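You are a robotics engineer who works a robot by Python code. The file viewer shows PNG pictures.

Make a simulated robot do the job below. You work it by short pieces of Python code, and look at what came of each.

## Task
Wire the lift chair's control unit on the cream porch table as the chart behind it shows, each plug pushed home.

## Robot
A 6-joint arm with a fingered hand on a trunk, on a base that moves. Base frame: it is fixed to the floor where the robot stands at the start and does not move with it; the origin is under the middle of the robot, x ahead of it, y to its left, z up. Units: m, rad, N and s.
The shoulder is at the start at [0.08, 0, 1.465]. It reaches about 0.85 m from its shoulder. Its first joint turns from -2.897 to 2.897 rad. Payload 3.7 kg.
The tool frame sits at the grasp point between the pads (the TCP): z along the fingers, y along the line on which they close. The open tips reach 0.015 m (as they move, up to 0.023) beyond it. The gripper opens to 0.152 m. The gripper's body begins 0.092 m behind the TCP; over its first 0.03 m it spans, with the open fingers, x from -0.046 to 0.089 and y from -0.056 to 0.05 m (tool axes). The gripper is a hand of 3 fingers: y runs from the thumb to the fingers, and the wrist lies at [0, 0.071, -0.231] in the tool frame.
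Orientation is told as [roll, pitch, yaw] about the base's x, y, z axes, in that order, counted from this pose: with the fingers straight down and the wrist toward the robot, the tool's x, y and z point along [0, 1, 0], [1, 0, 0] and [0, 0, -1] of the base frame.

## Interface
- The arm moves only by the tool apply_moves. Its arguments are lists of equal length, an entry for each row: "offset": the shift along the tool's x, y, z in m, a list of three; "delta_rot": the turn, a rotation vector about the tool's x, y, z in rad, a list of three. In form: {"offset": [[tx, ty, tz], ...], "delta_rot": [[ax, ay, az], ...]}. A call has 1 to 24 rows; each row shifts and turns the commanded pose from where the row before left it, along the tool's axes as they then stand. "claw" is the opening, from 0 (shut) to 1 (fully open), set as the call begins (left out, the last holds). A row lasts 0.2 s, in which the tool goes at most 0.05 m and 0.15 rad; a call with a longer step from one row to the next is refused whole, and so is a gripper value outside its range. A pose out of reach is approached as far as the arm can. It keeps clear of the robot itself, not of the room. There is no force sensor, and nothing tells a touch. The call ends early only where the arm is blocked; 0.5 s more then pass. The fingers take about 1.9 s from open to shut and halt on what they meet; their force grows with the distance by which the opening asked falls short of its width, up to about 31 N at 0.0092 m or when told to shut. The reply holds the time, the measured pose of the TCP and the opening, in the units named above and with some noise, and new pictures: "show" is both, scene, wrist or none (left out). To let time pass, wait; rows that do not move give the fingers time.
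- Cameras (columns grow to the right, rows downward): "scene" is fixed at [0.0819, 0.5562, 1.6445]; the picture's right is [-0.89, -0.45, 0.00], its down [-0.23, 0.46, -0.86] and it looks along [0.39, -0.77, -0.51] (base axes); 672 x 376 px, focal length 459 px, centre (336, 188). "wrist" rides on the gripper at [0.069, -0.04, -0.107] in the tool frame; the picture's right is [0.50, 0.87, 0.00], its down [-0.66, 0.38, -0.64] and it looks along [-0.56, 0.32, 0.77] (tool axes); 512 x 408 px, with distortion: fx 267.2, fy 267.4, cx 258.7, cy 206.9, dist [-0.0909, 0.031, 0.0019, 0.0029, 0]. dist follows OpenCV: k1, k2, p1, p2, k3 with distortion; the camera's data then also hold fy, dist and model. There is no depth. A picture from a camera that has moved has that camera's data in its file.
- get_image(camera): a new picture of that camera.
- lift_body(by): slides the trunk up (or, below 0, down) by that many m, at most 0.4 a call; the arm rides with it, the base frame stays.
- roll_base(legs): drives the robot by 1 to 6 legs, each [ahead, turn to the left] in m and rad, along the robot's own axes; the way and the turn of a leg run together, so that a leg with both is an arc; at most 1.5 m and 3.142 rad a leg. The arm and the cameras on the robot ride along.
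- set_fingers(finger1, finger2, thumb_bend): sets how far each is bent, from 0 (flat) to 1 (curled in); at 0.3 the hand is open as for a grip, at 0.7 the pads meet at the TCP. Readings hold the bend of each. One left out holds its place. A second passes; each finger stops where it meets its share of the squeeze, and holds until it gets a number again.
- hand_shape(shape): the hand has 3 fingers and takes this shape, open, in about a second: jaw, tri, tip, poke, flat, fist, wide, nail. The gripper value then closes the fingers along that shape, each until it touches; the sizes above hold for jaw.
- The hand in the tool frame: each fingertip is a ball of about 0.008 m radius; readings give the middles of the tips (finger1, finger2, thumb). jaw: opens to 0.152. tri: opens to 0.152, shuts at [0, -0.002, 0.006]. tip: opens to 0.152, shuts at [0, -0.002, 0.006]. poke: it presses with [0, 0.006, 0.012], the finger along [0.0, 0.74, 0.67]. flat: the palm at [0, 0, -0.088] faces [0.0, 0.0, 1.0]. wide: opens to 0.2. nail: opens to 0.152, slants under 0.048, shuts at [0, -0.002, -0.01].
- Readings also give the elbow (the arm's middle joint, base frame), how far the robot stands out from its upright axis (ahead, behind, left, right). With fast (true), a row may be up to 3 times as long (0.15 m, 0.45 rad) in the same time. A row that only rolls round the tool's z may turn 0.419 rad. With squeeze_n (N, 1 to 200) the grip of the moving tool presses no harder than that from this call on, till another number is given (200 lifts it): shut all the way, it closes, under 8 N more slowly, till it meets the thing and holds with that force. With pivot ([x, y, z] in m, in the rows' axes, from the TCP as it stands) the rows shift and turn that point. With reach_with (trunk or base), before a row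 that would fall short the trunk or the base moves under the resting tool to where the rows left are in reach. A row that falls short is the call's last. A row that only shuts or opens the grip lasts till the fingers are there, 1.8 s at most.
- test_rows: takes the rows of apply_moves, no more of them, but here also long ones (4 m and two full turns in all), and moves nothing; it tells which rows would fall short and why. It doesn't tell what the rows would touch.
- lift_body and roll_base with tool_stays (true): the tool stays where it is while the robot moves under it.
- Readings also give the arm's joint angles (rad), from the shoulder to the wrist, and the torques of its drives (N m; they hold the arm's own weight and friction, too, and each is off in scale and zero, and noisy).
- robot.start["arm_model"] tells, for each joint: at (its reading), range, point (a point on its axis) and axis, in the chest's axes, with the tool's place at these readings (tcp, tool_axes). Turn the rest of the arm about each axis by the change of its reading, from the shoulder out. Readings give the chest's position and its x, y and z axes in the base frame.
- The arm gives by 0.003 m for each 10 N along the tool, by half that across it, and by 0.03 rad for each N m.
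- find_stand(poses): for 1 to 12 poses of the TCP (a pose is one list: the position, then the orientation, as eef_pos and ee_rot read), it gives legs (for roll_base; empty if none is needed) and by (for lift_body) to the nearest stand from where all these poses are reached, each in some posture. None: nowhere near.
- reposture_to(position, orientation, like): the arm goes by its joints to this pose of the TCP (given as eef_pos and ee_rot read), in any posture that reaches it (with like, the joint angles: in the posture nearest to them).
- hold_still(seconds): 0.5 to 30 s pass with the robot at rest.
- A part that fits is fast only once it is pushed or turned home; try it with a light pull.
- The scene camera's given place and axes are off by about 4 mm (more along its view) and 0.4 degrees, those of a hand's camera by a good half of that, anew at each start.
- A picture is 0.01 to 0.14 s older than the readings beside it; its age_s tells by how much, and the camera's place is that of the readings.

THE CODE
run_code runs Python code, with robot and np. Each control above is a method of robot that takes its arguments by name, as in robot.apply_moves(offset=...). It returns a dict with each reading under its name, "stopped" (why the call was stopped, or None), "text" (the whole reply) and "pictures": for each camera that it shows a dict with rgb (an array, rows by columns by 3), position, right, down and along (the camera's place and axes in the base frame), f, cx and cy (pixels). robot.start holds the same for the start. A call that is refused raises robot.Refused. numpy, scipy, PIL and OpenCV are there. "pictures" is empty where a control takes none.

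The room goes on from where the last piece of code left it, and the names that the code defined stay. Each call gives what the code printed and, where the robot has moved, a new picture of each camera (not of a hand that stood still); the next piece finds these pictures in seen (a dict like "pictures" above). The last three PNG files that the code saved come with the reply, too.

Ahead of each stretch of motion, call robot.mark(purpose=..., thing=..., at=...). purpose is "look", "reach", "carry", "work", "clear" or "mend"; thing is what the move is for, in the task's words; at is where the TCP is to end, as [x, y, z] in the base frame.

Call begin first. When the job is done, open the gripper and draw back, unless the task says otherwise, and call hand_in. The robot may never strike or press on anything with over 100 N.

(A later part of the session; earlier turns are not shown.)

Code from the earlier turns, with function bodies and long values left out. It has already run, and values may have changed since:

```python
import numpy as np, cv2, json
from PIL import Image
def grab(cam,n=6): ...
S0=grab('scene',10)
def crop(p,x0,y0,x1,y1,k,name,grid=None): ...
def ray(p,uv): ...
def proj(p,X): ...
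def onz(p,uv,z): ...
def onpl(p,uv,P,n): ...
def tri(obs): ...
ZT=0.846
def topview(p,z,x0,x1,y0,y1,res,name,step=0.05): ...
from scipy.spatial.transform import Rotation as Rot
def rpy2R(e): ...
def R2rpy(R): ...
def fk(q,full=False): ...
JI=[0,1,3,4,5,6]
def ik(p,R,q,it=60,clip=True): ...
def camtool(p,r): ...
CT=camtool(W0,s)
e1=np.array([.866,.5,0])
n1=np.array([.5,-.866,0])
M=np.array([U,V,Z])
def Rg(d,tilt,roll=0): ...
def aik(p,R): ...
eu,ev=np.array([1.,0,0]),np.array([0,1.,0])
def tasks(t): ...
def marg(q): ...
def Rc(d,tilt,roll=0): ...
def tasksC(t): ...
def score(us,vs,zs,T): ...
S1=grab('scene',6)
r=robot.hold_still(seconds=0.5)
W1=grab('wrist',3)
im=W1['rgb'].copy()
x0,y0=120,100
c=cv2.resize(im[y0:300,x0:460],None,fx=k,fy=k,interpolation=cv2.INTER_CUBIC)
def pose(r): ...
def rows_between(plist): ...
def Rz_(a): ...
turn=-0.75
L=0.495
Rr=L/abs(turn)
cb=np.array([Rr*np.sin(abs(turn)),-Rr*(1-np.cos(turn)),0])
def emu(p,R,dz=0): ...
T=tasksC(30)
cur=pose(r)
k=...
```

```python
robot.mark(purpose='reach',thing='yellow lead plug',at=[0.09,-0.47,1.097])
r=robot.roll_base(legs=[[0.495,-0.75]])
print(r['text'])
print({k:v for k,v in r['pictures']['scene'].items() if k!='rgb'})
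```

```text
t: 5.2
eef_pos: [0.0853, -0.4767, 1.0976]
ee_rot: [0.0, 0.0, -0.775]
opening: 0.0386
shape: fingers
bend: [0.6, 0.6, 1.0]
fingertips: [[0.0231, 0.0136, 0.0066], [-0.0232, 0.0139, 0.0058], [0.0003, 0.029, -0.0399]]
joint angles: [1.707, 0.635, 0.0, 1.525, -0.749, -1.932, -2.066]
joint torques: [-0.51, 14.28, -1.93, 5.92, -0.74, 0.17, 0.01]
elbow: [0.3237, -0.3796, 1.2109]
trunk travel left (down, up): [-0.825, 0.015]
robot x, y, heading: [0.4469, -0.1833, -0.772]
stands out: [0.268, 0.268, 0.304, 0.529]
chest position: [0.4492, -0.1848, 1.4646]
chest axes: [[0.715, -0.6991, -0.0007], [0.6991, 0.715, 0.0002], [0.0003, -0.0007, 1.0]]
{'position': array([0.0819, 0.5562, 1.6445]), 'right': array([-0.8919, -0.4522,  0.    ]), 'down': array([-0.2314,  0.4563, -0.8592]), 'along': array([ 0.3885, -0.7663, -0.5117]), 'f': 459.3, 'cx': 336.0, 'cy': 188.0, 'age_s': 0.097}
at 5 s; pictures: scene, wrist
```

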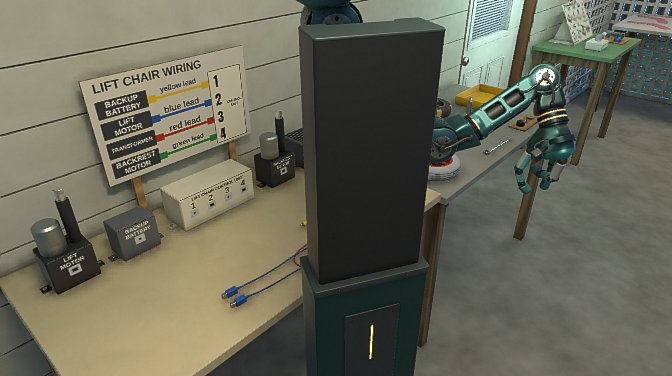

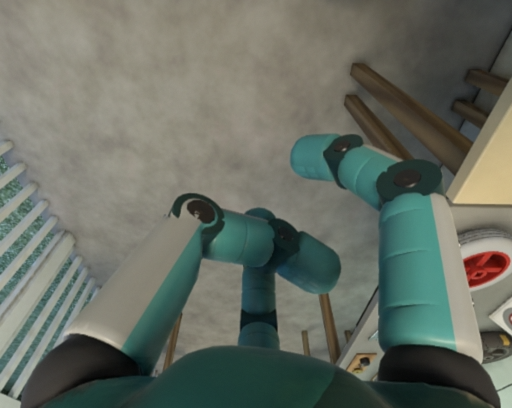

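```python
PIN=np.array([0,.009,.006])
last=r;SN={}
def chest(r): return np.array(r['chest position']),np.array(r['chest axes']).T
def qof(p,R,r=None):
    c,A=chest(r or last)
    s_=[x for x in aik(A.T@(p-c),A.T@R) if x[5]<0]
    return s_[0] if s_ else None
def check(pl_,r=None):
    qs=[qof(p,R,r) for p,R in pl_]
    if any(q is None for q in qs): return -9,None
    return min(min(marg(q),q[3]-.3) for q in qs),np.array(qs)
def resample(dense,vmax=.04,wmax=.13,ease=True,nmin=1):
    # dense list of poses -> rows with eased speed
    s_=[0]
    for (p0,R0),(p1,R1) in zip(dense[:-1],dense[1:]):
        s_.append(s_[-1]+max(np.linalg.norm(p1-p0)/vmax,Rot.from_matrix(R0.T@R1).magnitude()/wmax,1e-9))
    s_=np.array(s_);Ltot=s_[-1]
    n=max(nmin,int(np.ceil(Ltot)))
    w=np.ones(n)
    if ease and Ltot>1.5:
        n=max(3,int(np.ceil(Ltot+1.3)));w=np.ones(n);w[0]=w[-1]=.45
        if n>4: w[1]=w[-2]=.9
    t=np.r_[0,np.cumsum(w)]/w.sum()*Ltot
    from scipy.spatial.transform import Slerp
    sl=Slerp(s_,Rot.from_matrix([R for p,R in dense]));Pp=np.array([p for p,R in dense])
    t=np.clip(t,0,Ltot)
    return [(np.array([np.interp(x,s_,Pp[:,i]) for i in range(3)]),sl(x).as_matrix()) for x in t]
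def lin(a,b,n=20):
    rv=Rot.from_matrix(a[1].T@b[1]).as_rotvec()
    return [(a[0]+(b[0]-a[0])*t,a[1]@Rot.from_rotvec(rv*t).as_matrix()) for t in np.linspace(0,1,n+1)]
def runrows(pl_,tail=1,**kw):
    global last,CMD
    o,ro=rows_between(pl_)
    o+= [[0,0,0]]*tail;ro+=[[0,0,0]]*tail
    while o:
        last=robot.apply_moves(offset=o[:24],delta_rot=ro[:24],**kw);o=o[24:];ro=ro[24:]
        if last['stopped']: print('STOPPED',last['stopped']);break
    CMD=pl_[-1]
    p,R=pose(last)
    print('t',last['t'],'err mm(uvz)',np.round(M@(p-CMD[0])*1e3,1),'rot deg',np.round(np.degrees(M@Rot.from_matrix(R@CMD[1].T).as_rotvec()),2),'q',last['joint angles'])
    return last
def snap(name,n=5):
    p=grab('wrist',n);p['r']=last;SN[name]=p;return p
def pinpose(X,d,tilt=30,roll=0):
    # X,d in table frame -> base pose with the pinch point at X
    R=M.T@Rc(d,tilt,roll);return M.T@np.array(X)-R@PIN,R
y1=M@np.array([.673,-.415,ZT]);print(y1)
goal=pinpose([y1[0],y1[1]-.004,ZT+.10],ev)
c,A=chest(last);qa=np.array(last['joint angles']);qb=qof(*goal);print(qa,qb)
CMD=pose(last)
dense=[]
e0=CMD[0]-(c+A@fk(qa)[0]);e1_=goal[0]-(c+A@fk(qb)[0])
for t in np.linspace(0,1,60):
    p,R=fk(qa+(qb-qa)*t);dense.append((c+A@p+e0*(1-t)+e1_*t,A@R))
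dense[0]=CMD;dense[-1]=goal
pl_=resample(dense,.047,.14)
for p,R in pl_: print(M@p)
o,ro=rows_between(pl_);print(robot.test_rows(offset=o,delta_rot=ro)['text'])
```

```text
[ 0.7583 -0.224   0.846 ]
[ 1.707  0.635  0.     1.525 -0.749 -1.932 -2.066] [ 0.245  -0.0273  0.      1.9585 -0.1306 -1.8085 -2.3633]
[ 0.2073 -0.4377  1.0976]
[ 0.2238 -0.4474  1.0919]
[ 0.258  -0.4647  1.0806]
[ 0.2978 -0.4803  1.0683]
[ 0.339  -0.4916  1.0564]
[ 0.3813 -0.4987  1.0447]
[ 0.4241 -0.501   1.0334]
[ 0.4671 -0.4986  1.0225]
[ 0.5096 -0.4913  1.012 ]
[ 0.5511 -0.479   1.0019]
[ 0.5904 -0.4619  0.9925]
[ 0.6267 -0.4405  0.9837]
[ 0.6593 -0.4153  0.9758]
[ 0.6879 -0.3868  0.9686]
[ 0.7121 -0.3556  0.9622]
[ 0.7317 -0.3222  0.9566]
[ 0.7464 -0.2872  0.9518]
[ 0.7553 -0.255   0.9482]
[ 0.7583 -0.2388  0.9467]
every row is in reach
fingertips at the last pose, as now bent (base frame): [[0.65, -0.407, 0.948], [0.695, -0.419, 0.948], [0.67, -0.423, 0.996]]
at 5 s; pictures: scene, wrist
```

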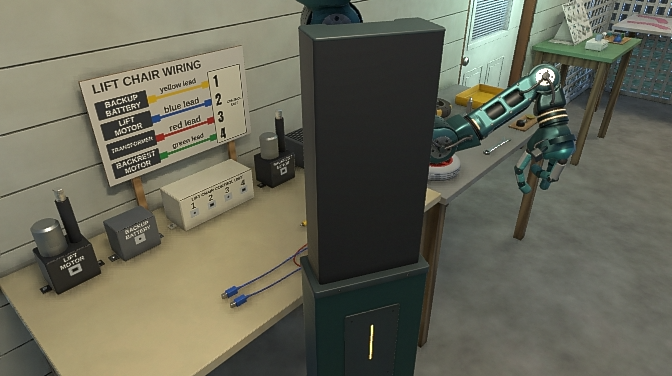

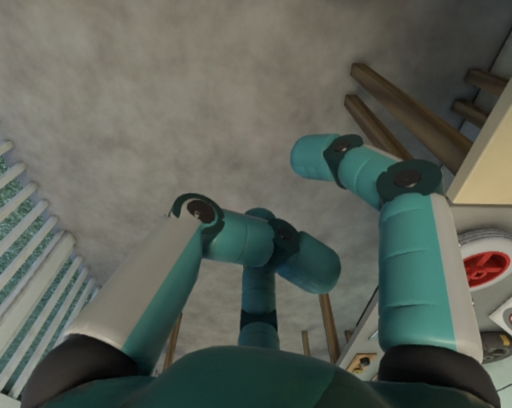

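```python
robot.mark(purpose='reach',thing='yellow lead plug',at=goal[0].tolist())
runrows(resample(dense[:41],.047,.14));snap('a0')
runrows(resample(dense[40:],.047,.14));snap('a1')
crop(SN['a0'],0,0,512,408,3,'a.png',20);crop(SN['a1'],0,0,512,408,3,'b.png',20)
for n in('a0','a1'):
    c_=camtool(SN[n],SN[n]['r']);print(c_['position'],c_['right'],c_['along'])
print(last['text'])
```

```text
t 8.4 err mm(uvz) [-2.2  5.1 -0.2] rot deg [ 0.07 -0.15  0.14] q [0.714, 0.178, 0.0, 1.826, -0.33, -1.848, -2.269]
t 10.3 err mm(uvz) [-0.3  2.8  0.2] rot deg [ 0.08 -0.2   0.03] q [0.239, -0.028, 0.0, 1.957, -0.129, -1.806, -2.356]
[ 0.0688 -0.0412 -0.1077] [0.4996 0.8663 0.0007] [-0.5571  0.3208  0.766 ]
[ 0.0697 -0.0397 -0.1069] [0.4999 0.8661 0.0001] [-0.5572  0.3215  0.7656]
t: 10.3
eef_pos: [0.6696, -0.4265, 0.9469]
ee_rot: [-0.004, -0.525, 1.308]
opening: 0.0386
shape: fingers
bend: [0.6, 0.6, 0.99]
fingertips: [[0.0231, 0.0136, 0.0066], [-0.0232, 0.0139, 0.0058], [0.0003, 0.029, -0.0399]]
joint angles: [0.239, -0.028, 0.0, 1.957, -0.129, -1.806, -2.356]
joint torques: [-0.14, 6.28, -1.87, 6.1, -0.2, -0.09, 0.03]
elbow: [0.5171, -0.2615, 1.124]
joints allow a turn about the tool's z of: [0.349, -0.698]
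trunk travel left (down, up): [-0.825, 0.015]
robot x, y, heading: [0.4469, -0.1833, -0.772]
stands out: [0.408, 0.268, 0.304, 0.304]
chest position: [0.4479, -0.1813, 1.465]
chest axes: [[0.7149, -0.6992, -0.0001], [0.6992, 0.7149, 0.0001], [0.0, -0.0001, 1.0]]
at 10 s; pictures: scene, wrist, a.png, b.png
```

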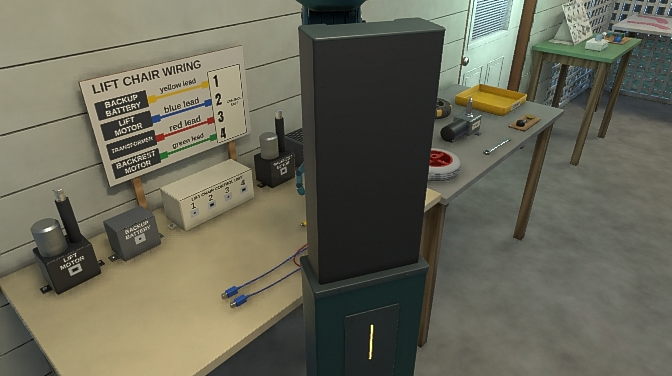

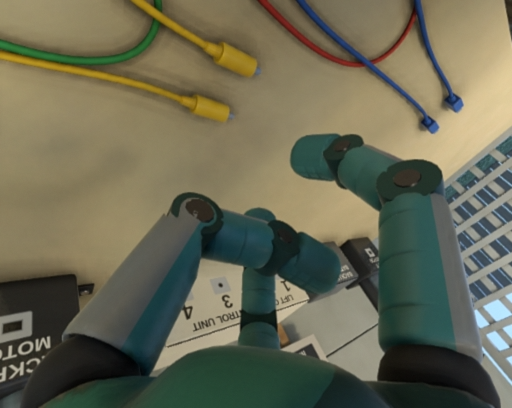

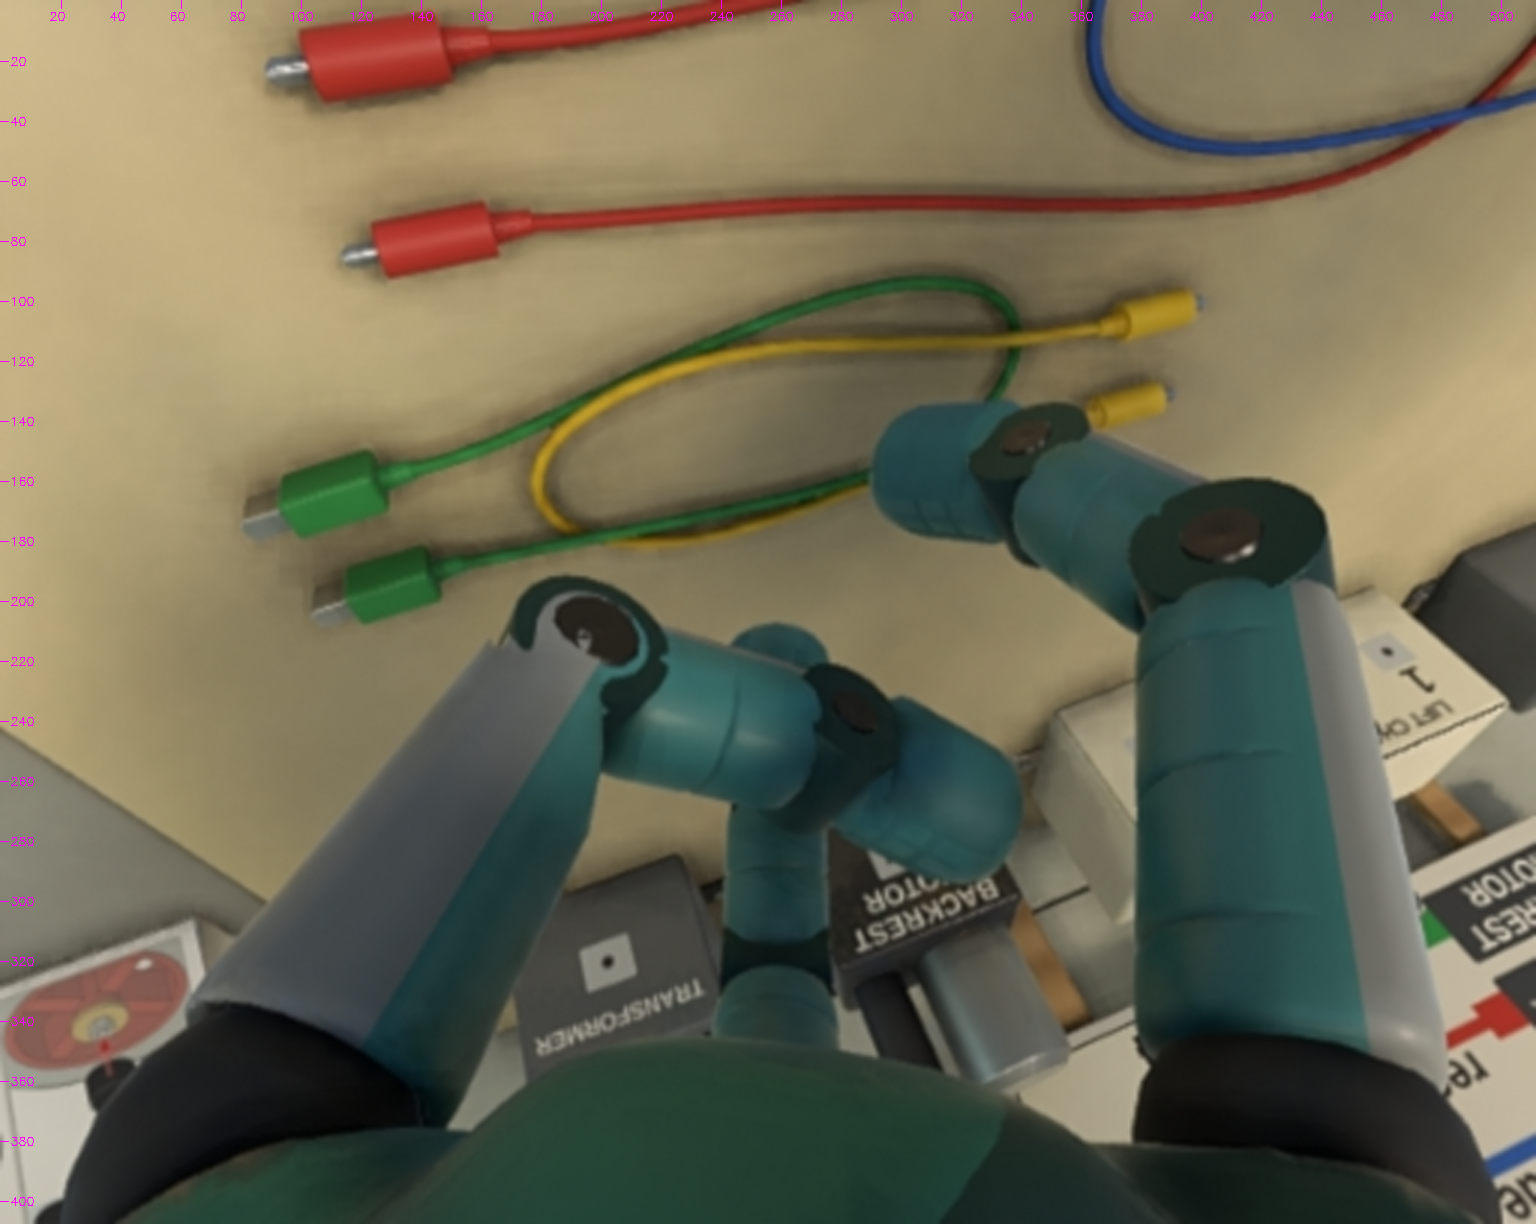

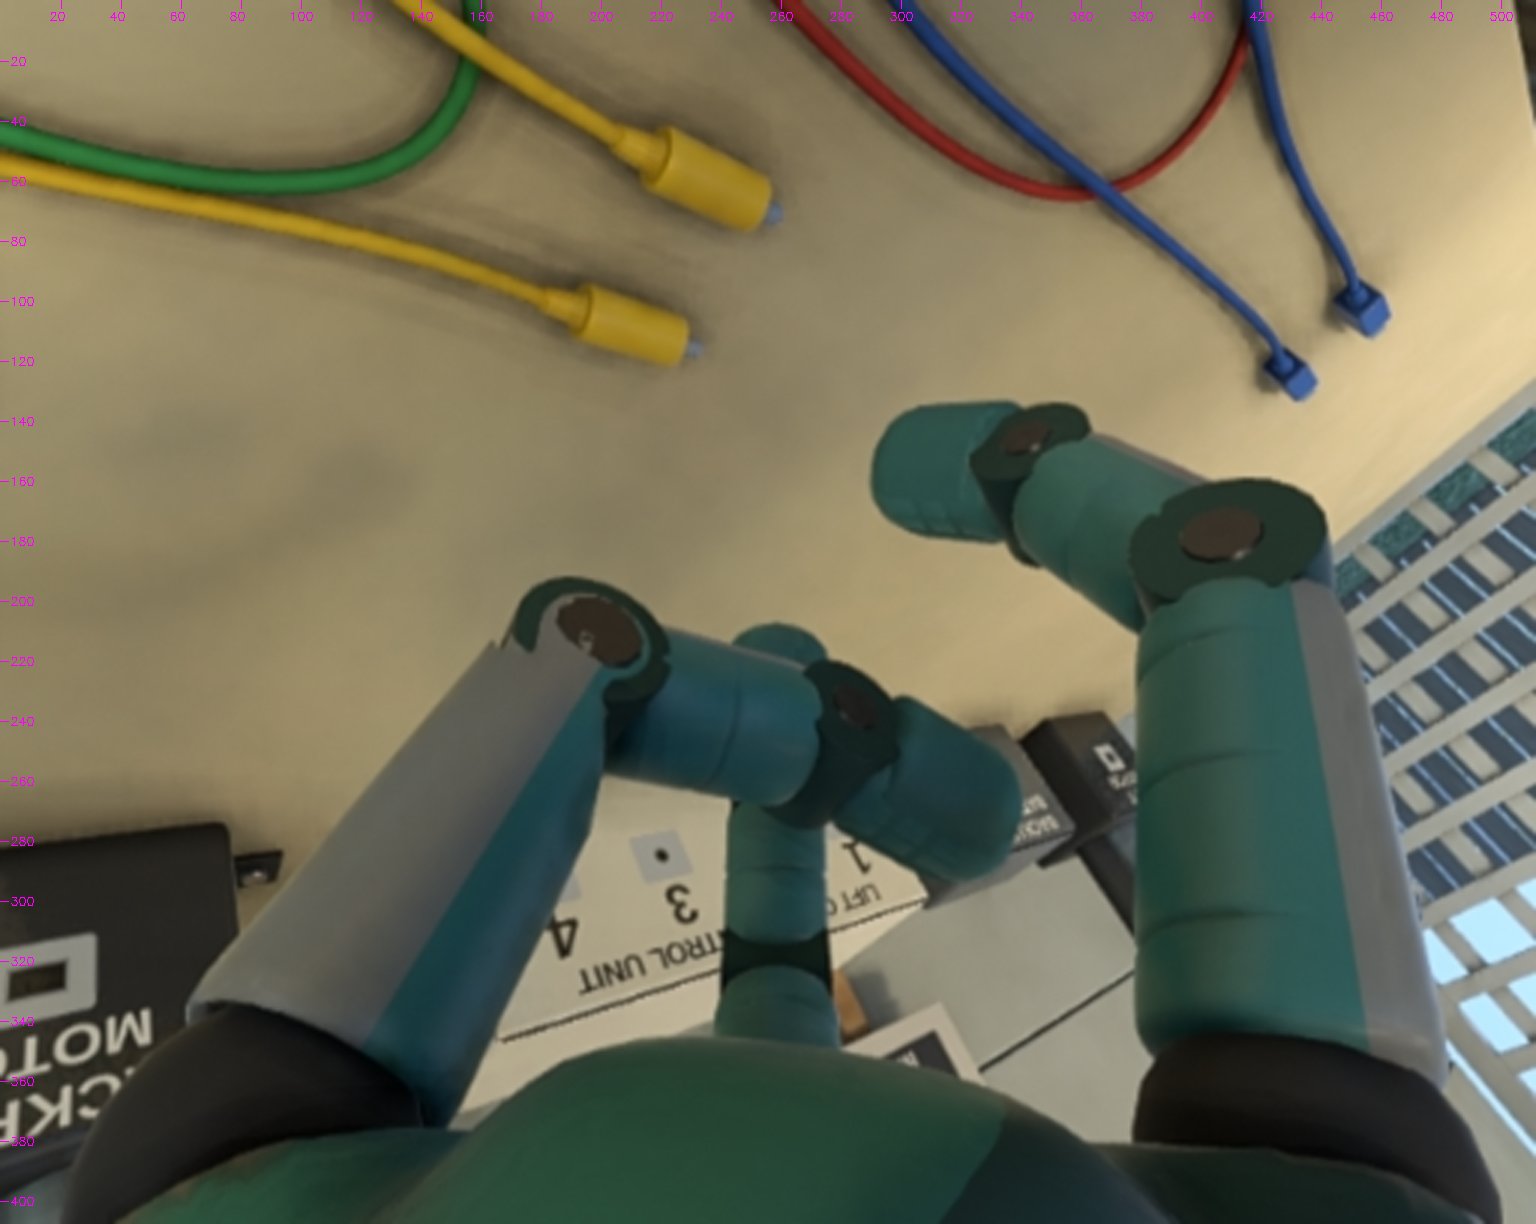

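```python
crop(SN['a0'],160,85,360,195,8,'a.png',10)
crop(SN['a1'],120,0,280,130,9,'b.png',10)
crop(SN['a0'],70,60,200,215,9,'c.png',10)
```

```text
at 10 s; pictures: a.png, b.png, c.png
```

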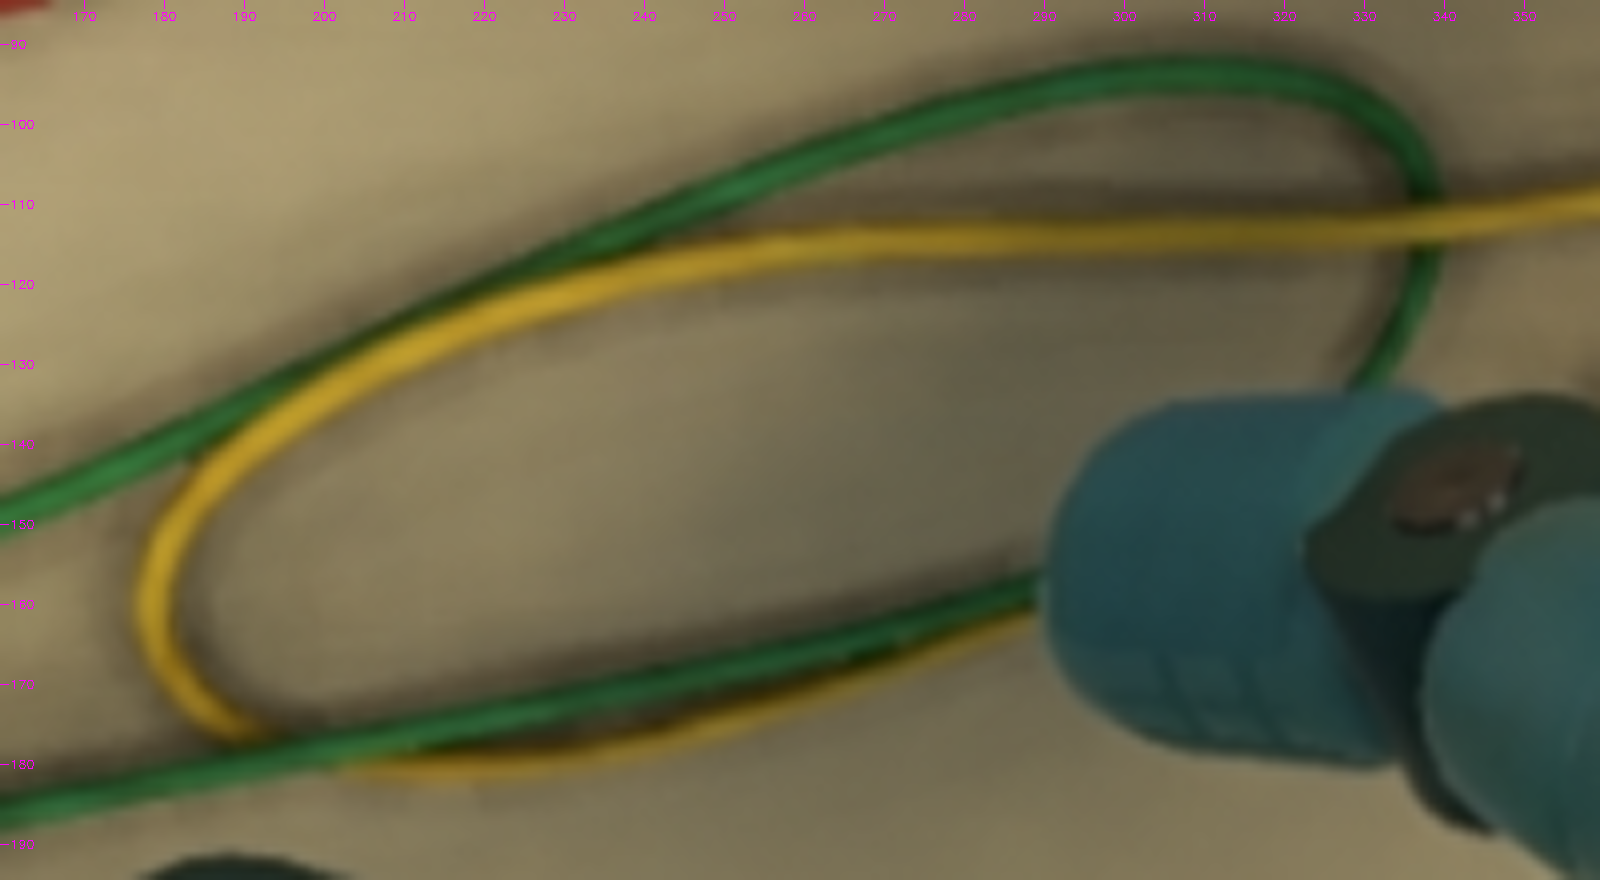

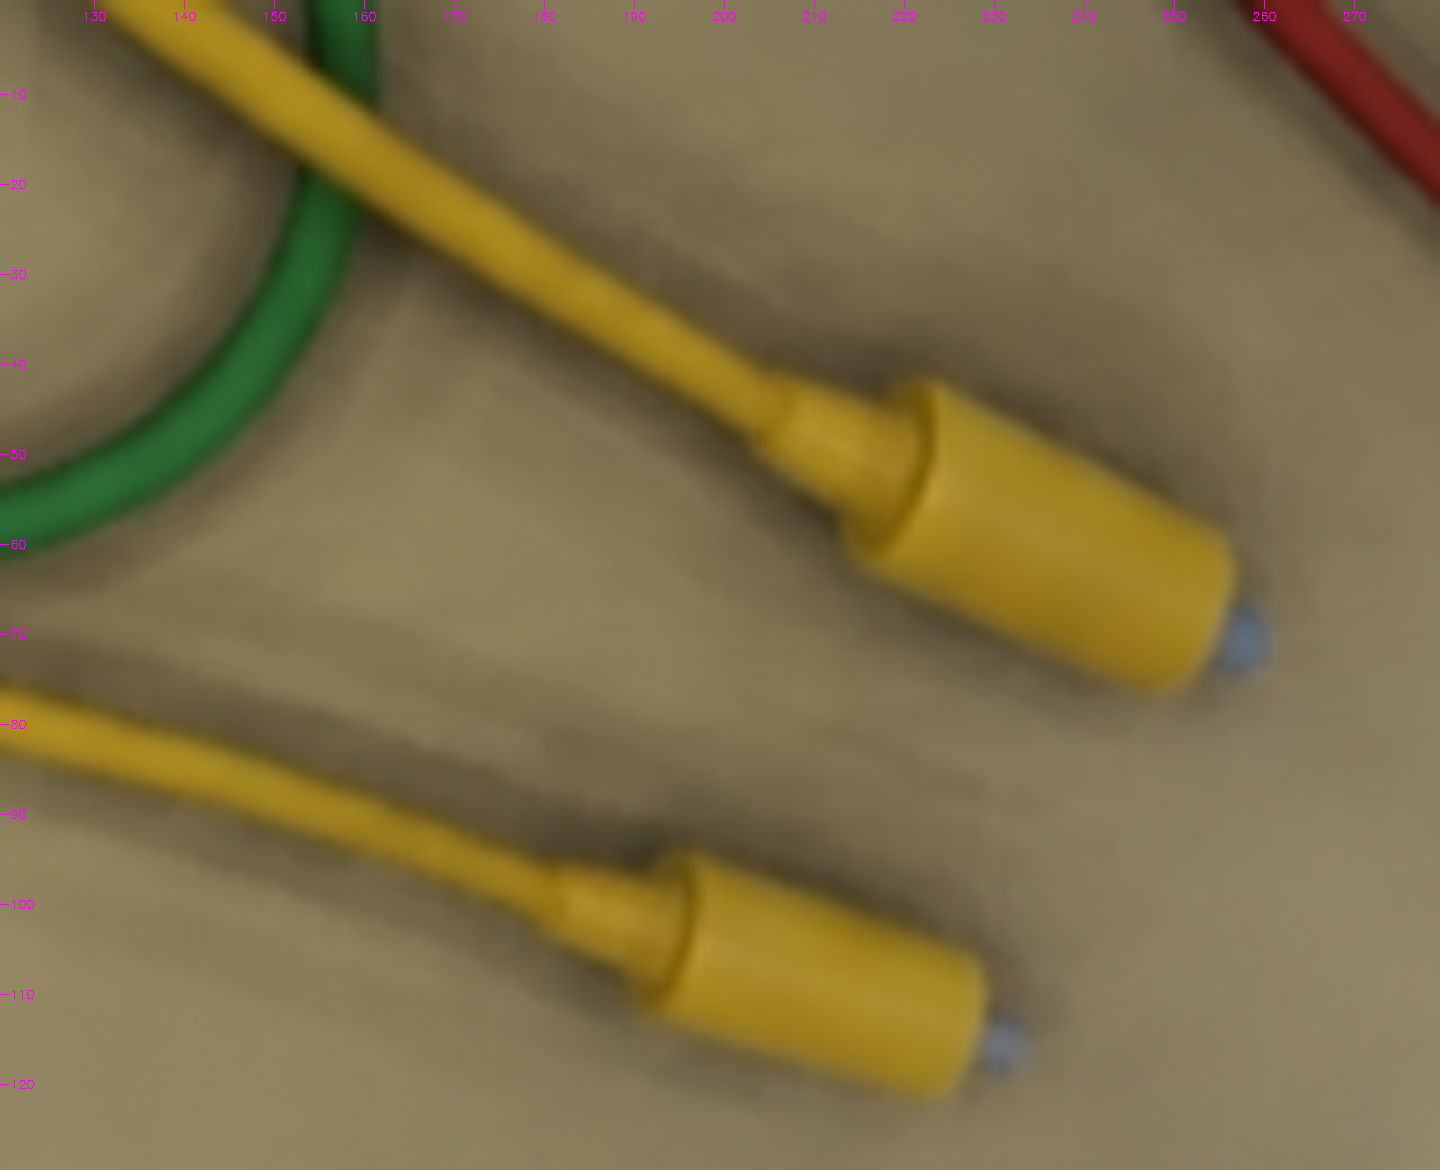

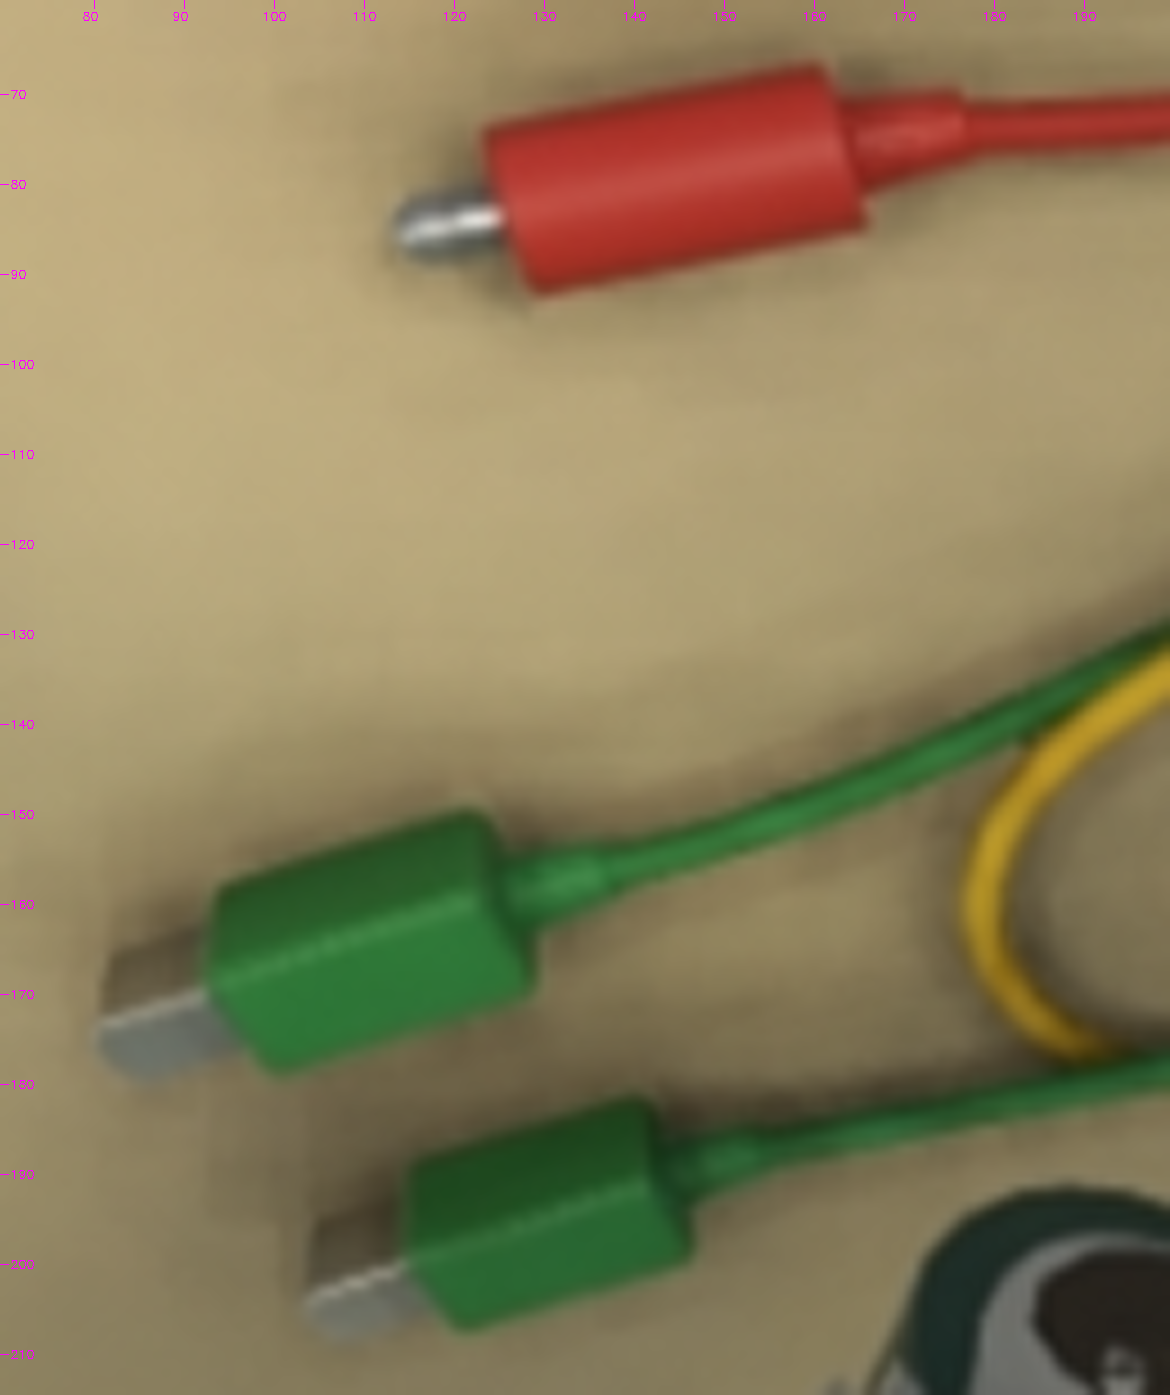

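```python
crop(SN['a1'],300,0,480,140,8,'a.png',10)
crop(S0,285,225,365,275,18,'b.png',10)
crop(SN['a0'],340,0,512,150,8,'c.png',10)
```

```text
at 10 s; pictures: a.png, b.png, c.png
```

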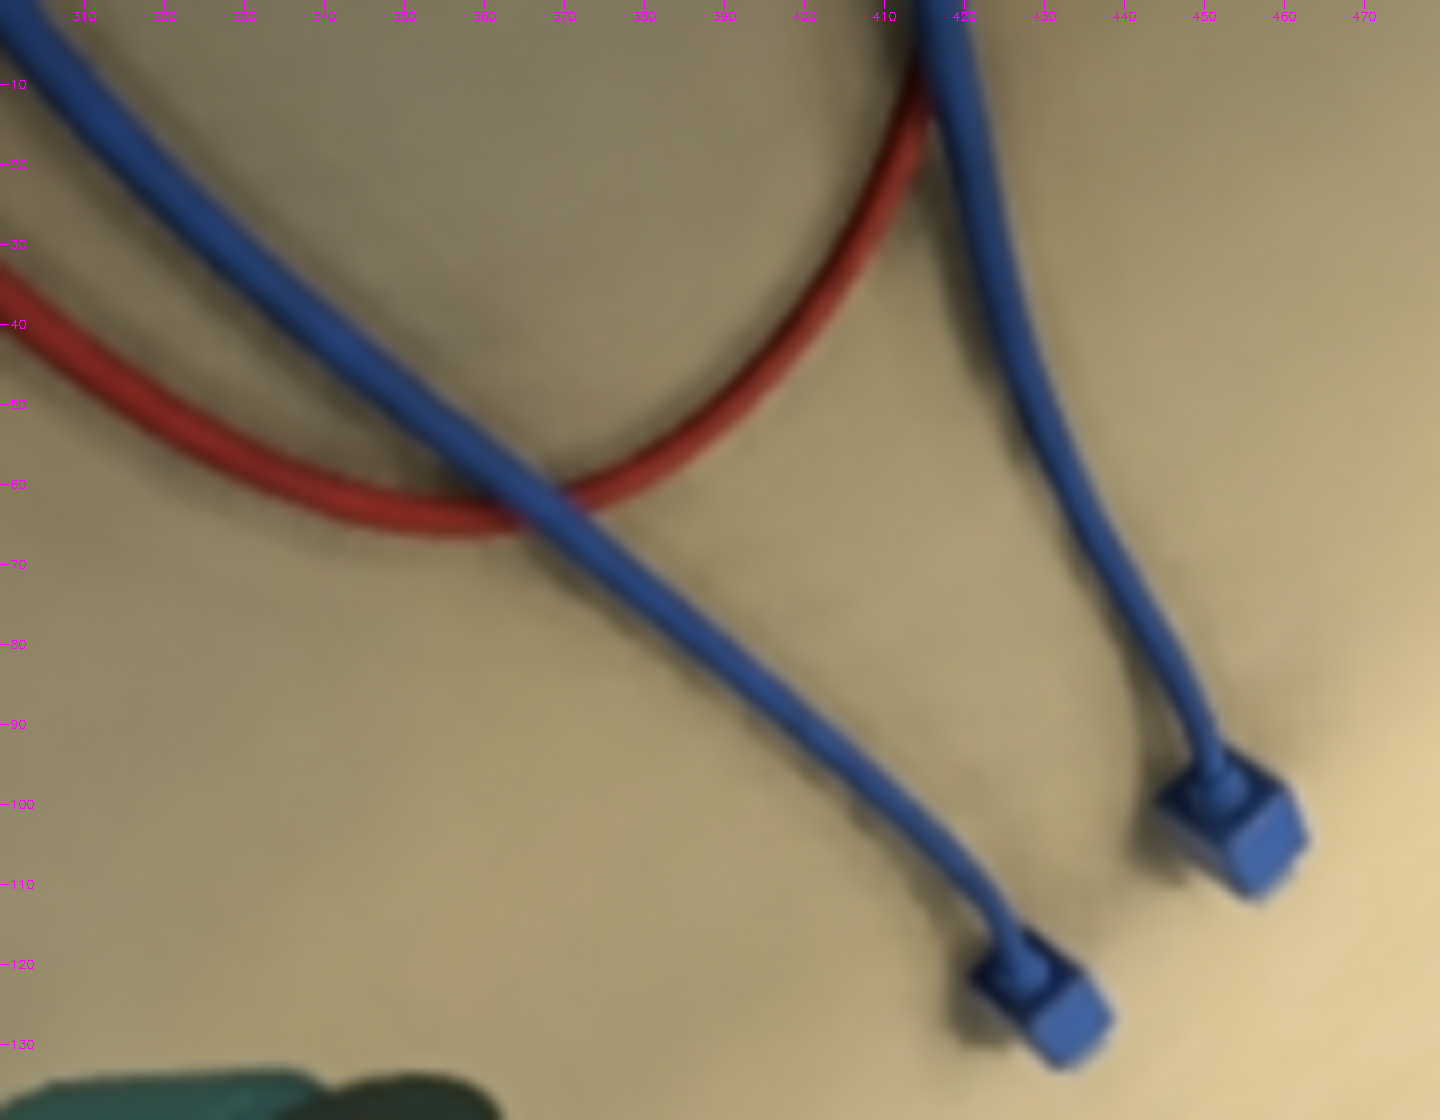

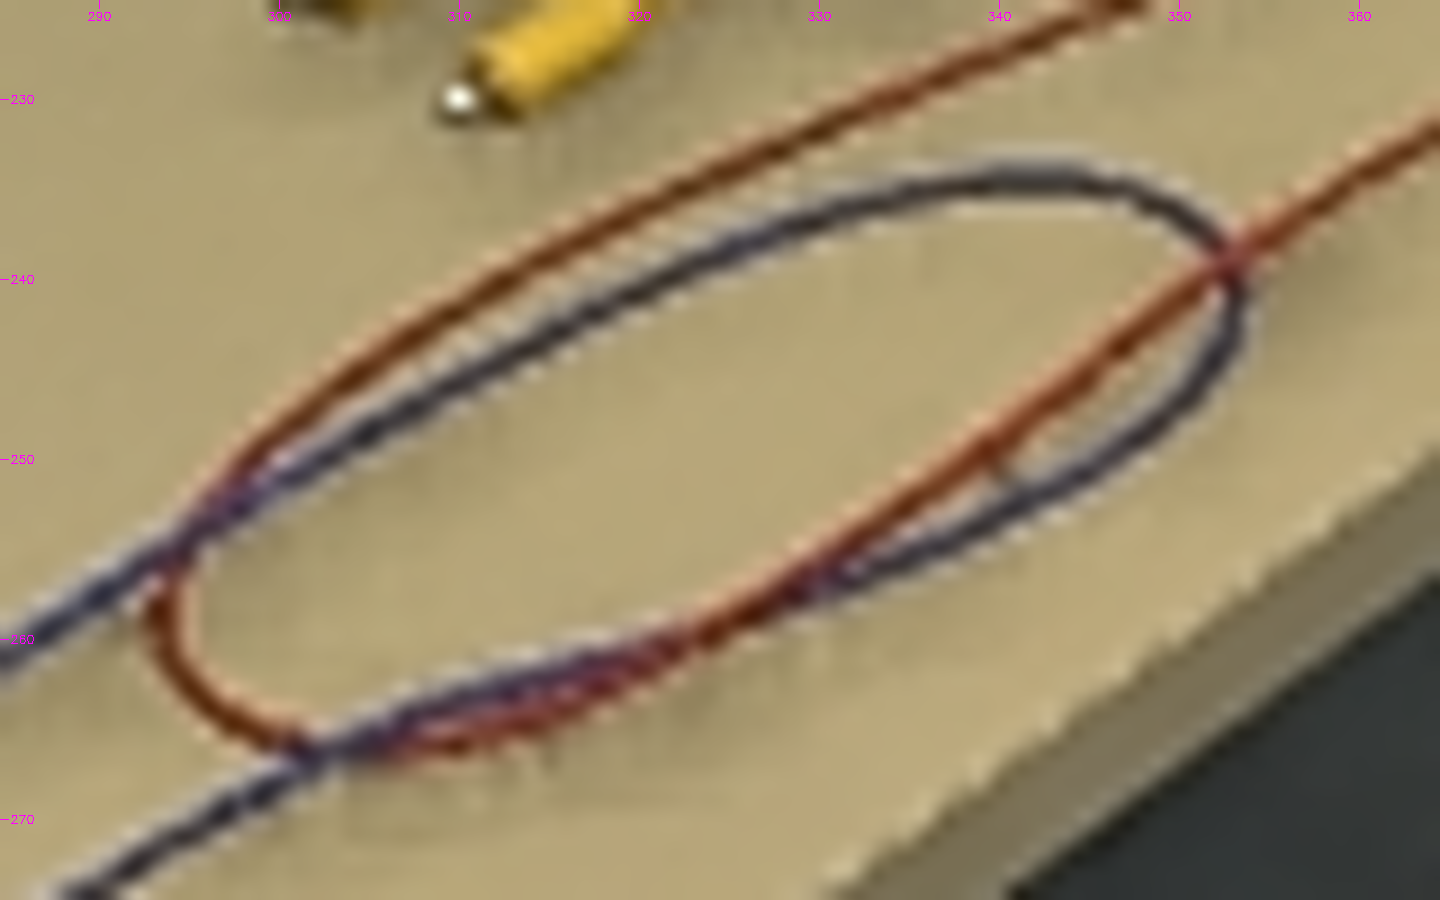

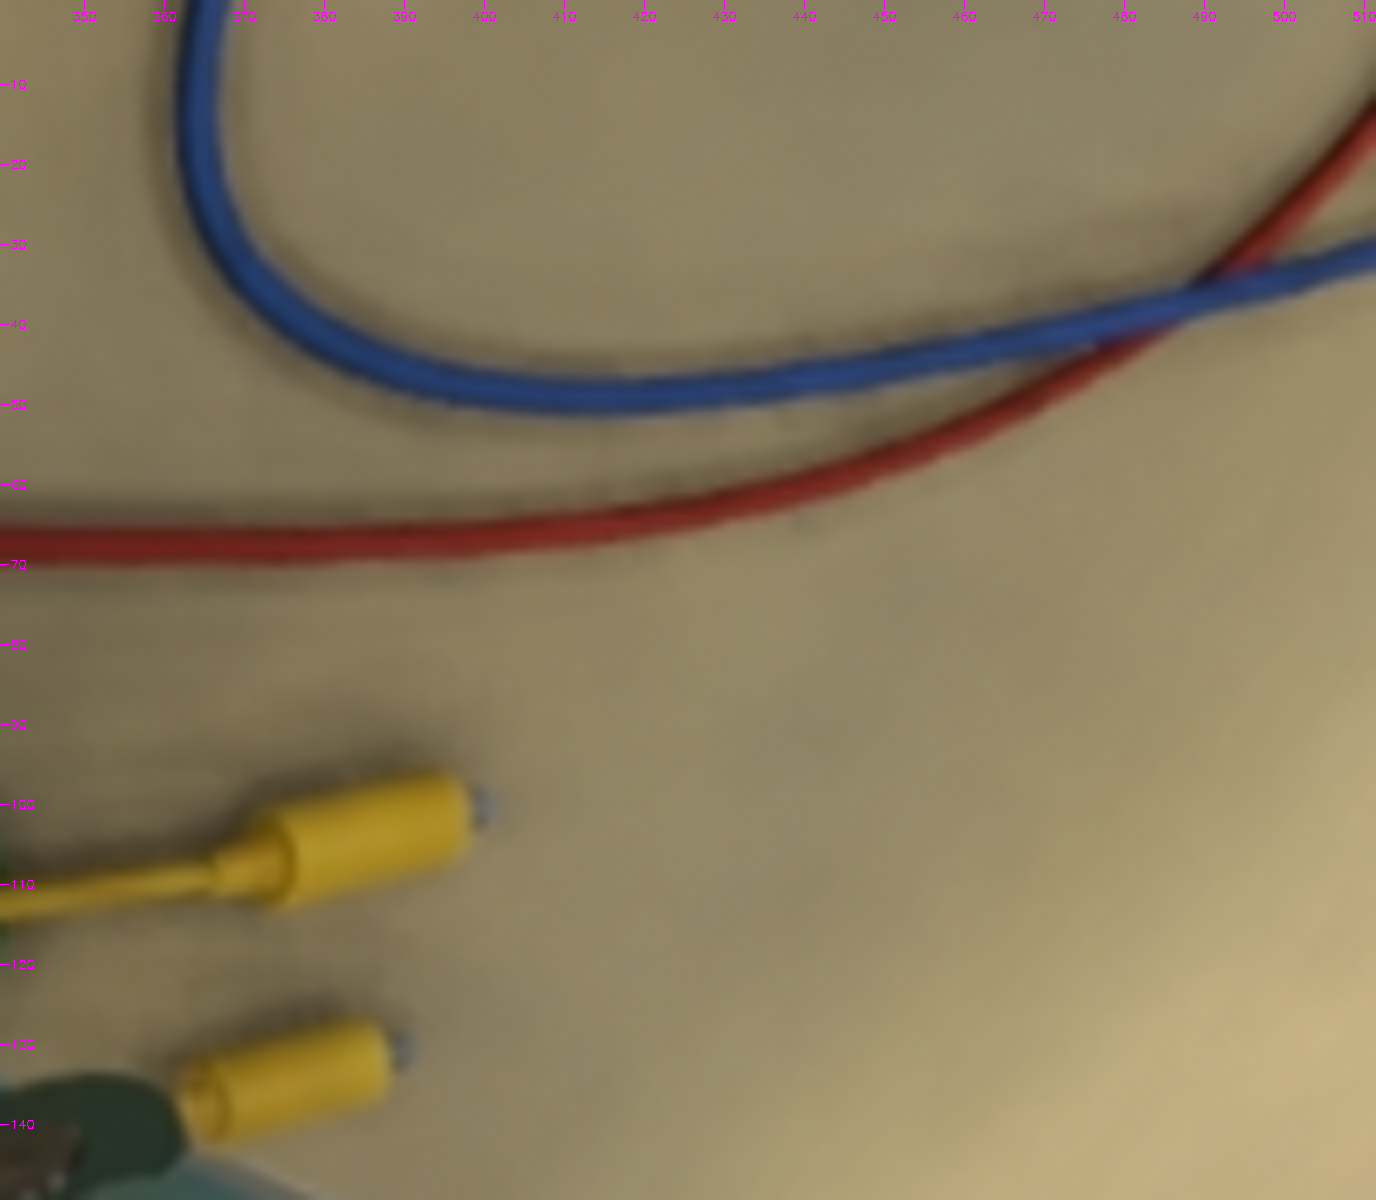

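```python
a0,a1=SN['a0'],SN['a1']
def T3(*obs):
    X,e=tri(list(obs));return M@X,np.round(np.array(e)*1e3,2)
print('y2 tip',T3((a0,(398.8,100.7)),(a1,(257.2,70.7))))
print('y1 tip',T3((a0,(389,130.7)),(a1,(230.7,115.8))))
print('y2 relief',T3((a0,(366.5,109)),(a1,(205,45))))
print('cross B',T3((a0,(337.5,112.3)),(a1,(157,15))))
print('sock1',T3((a0,(461.7,216.5)),(S0,(194.3,212.5))))
print('sock3',T3((a1,(220,284.7)),(S0,(227.8,196.4))))
print('TR',T3((a0,(202.3,320)),(S0,(317.8,153.7))))
print('BM',T3((a1,(12,325.5)),(S0,(283,170.5))))
print('LM',T3((a1,(369,252)),(S0,(75,269))))
print('y1 tip S',T3((a1,(230.7,115.8)),(S0,(301,224.4))))
crop(a1,0,300,60,350,16,'a.png',5)
crop(S0,215,280,255,312,28,'b.png',5)
crop(a0,75,140,160,215,16,'c.png',5)
```

```text
y2 tip (array([ 0.7297, -0.1992,  0.848 ]), array([0.12, 0.12]))
y1 tip (array([ 0.7705, -0.1996,  0.8465]), array([0.03, 0.03]))
y2 relief (array([ 0.7274, -0.244 ,  0.8496]), array([0.46, 0.46]))
cross B (array([ 0.7251, -0.275 ,  0.8434]), array([0.73, 0.73]))
sock1 (array([0.9977, 0.0026, 0.8911]), array([0.97, 0.97]))
sock3 (array([ 0.9962, -0.1169,  0.8915]), array([0.1, 0.1]))
TR (array([ 0.9868, -0.5096,  0.8962]), array([0.78, 0.78]))
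BM (array([ 0.9892, -0.3416,  0.8939]), array([0.65, 0.65]))
LM (array([1.0021, 0.3417, 0.8889]), array([0.77, 0.77]))
y1 tip S (array([ 0.7657, -0.2045,  0.8506]), array([2.77, 2.77]))
at 10 s; pictures: a.png, b.png, c.png
```

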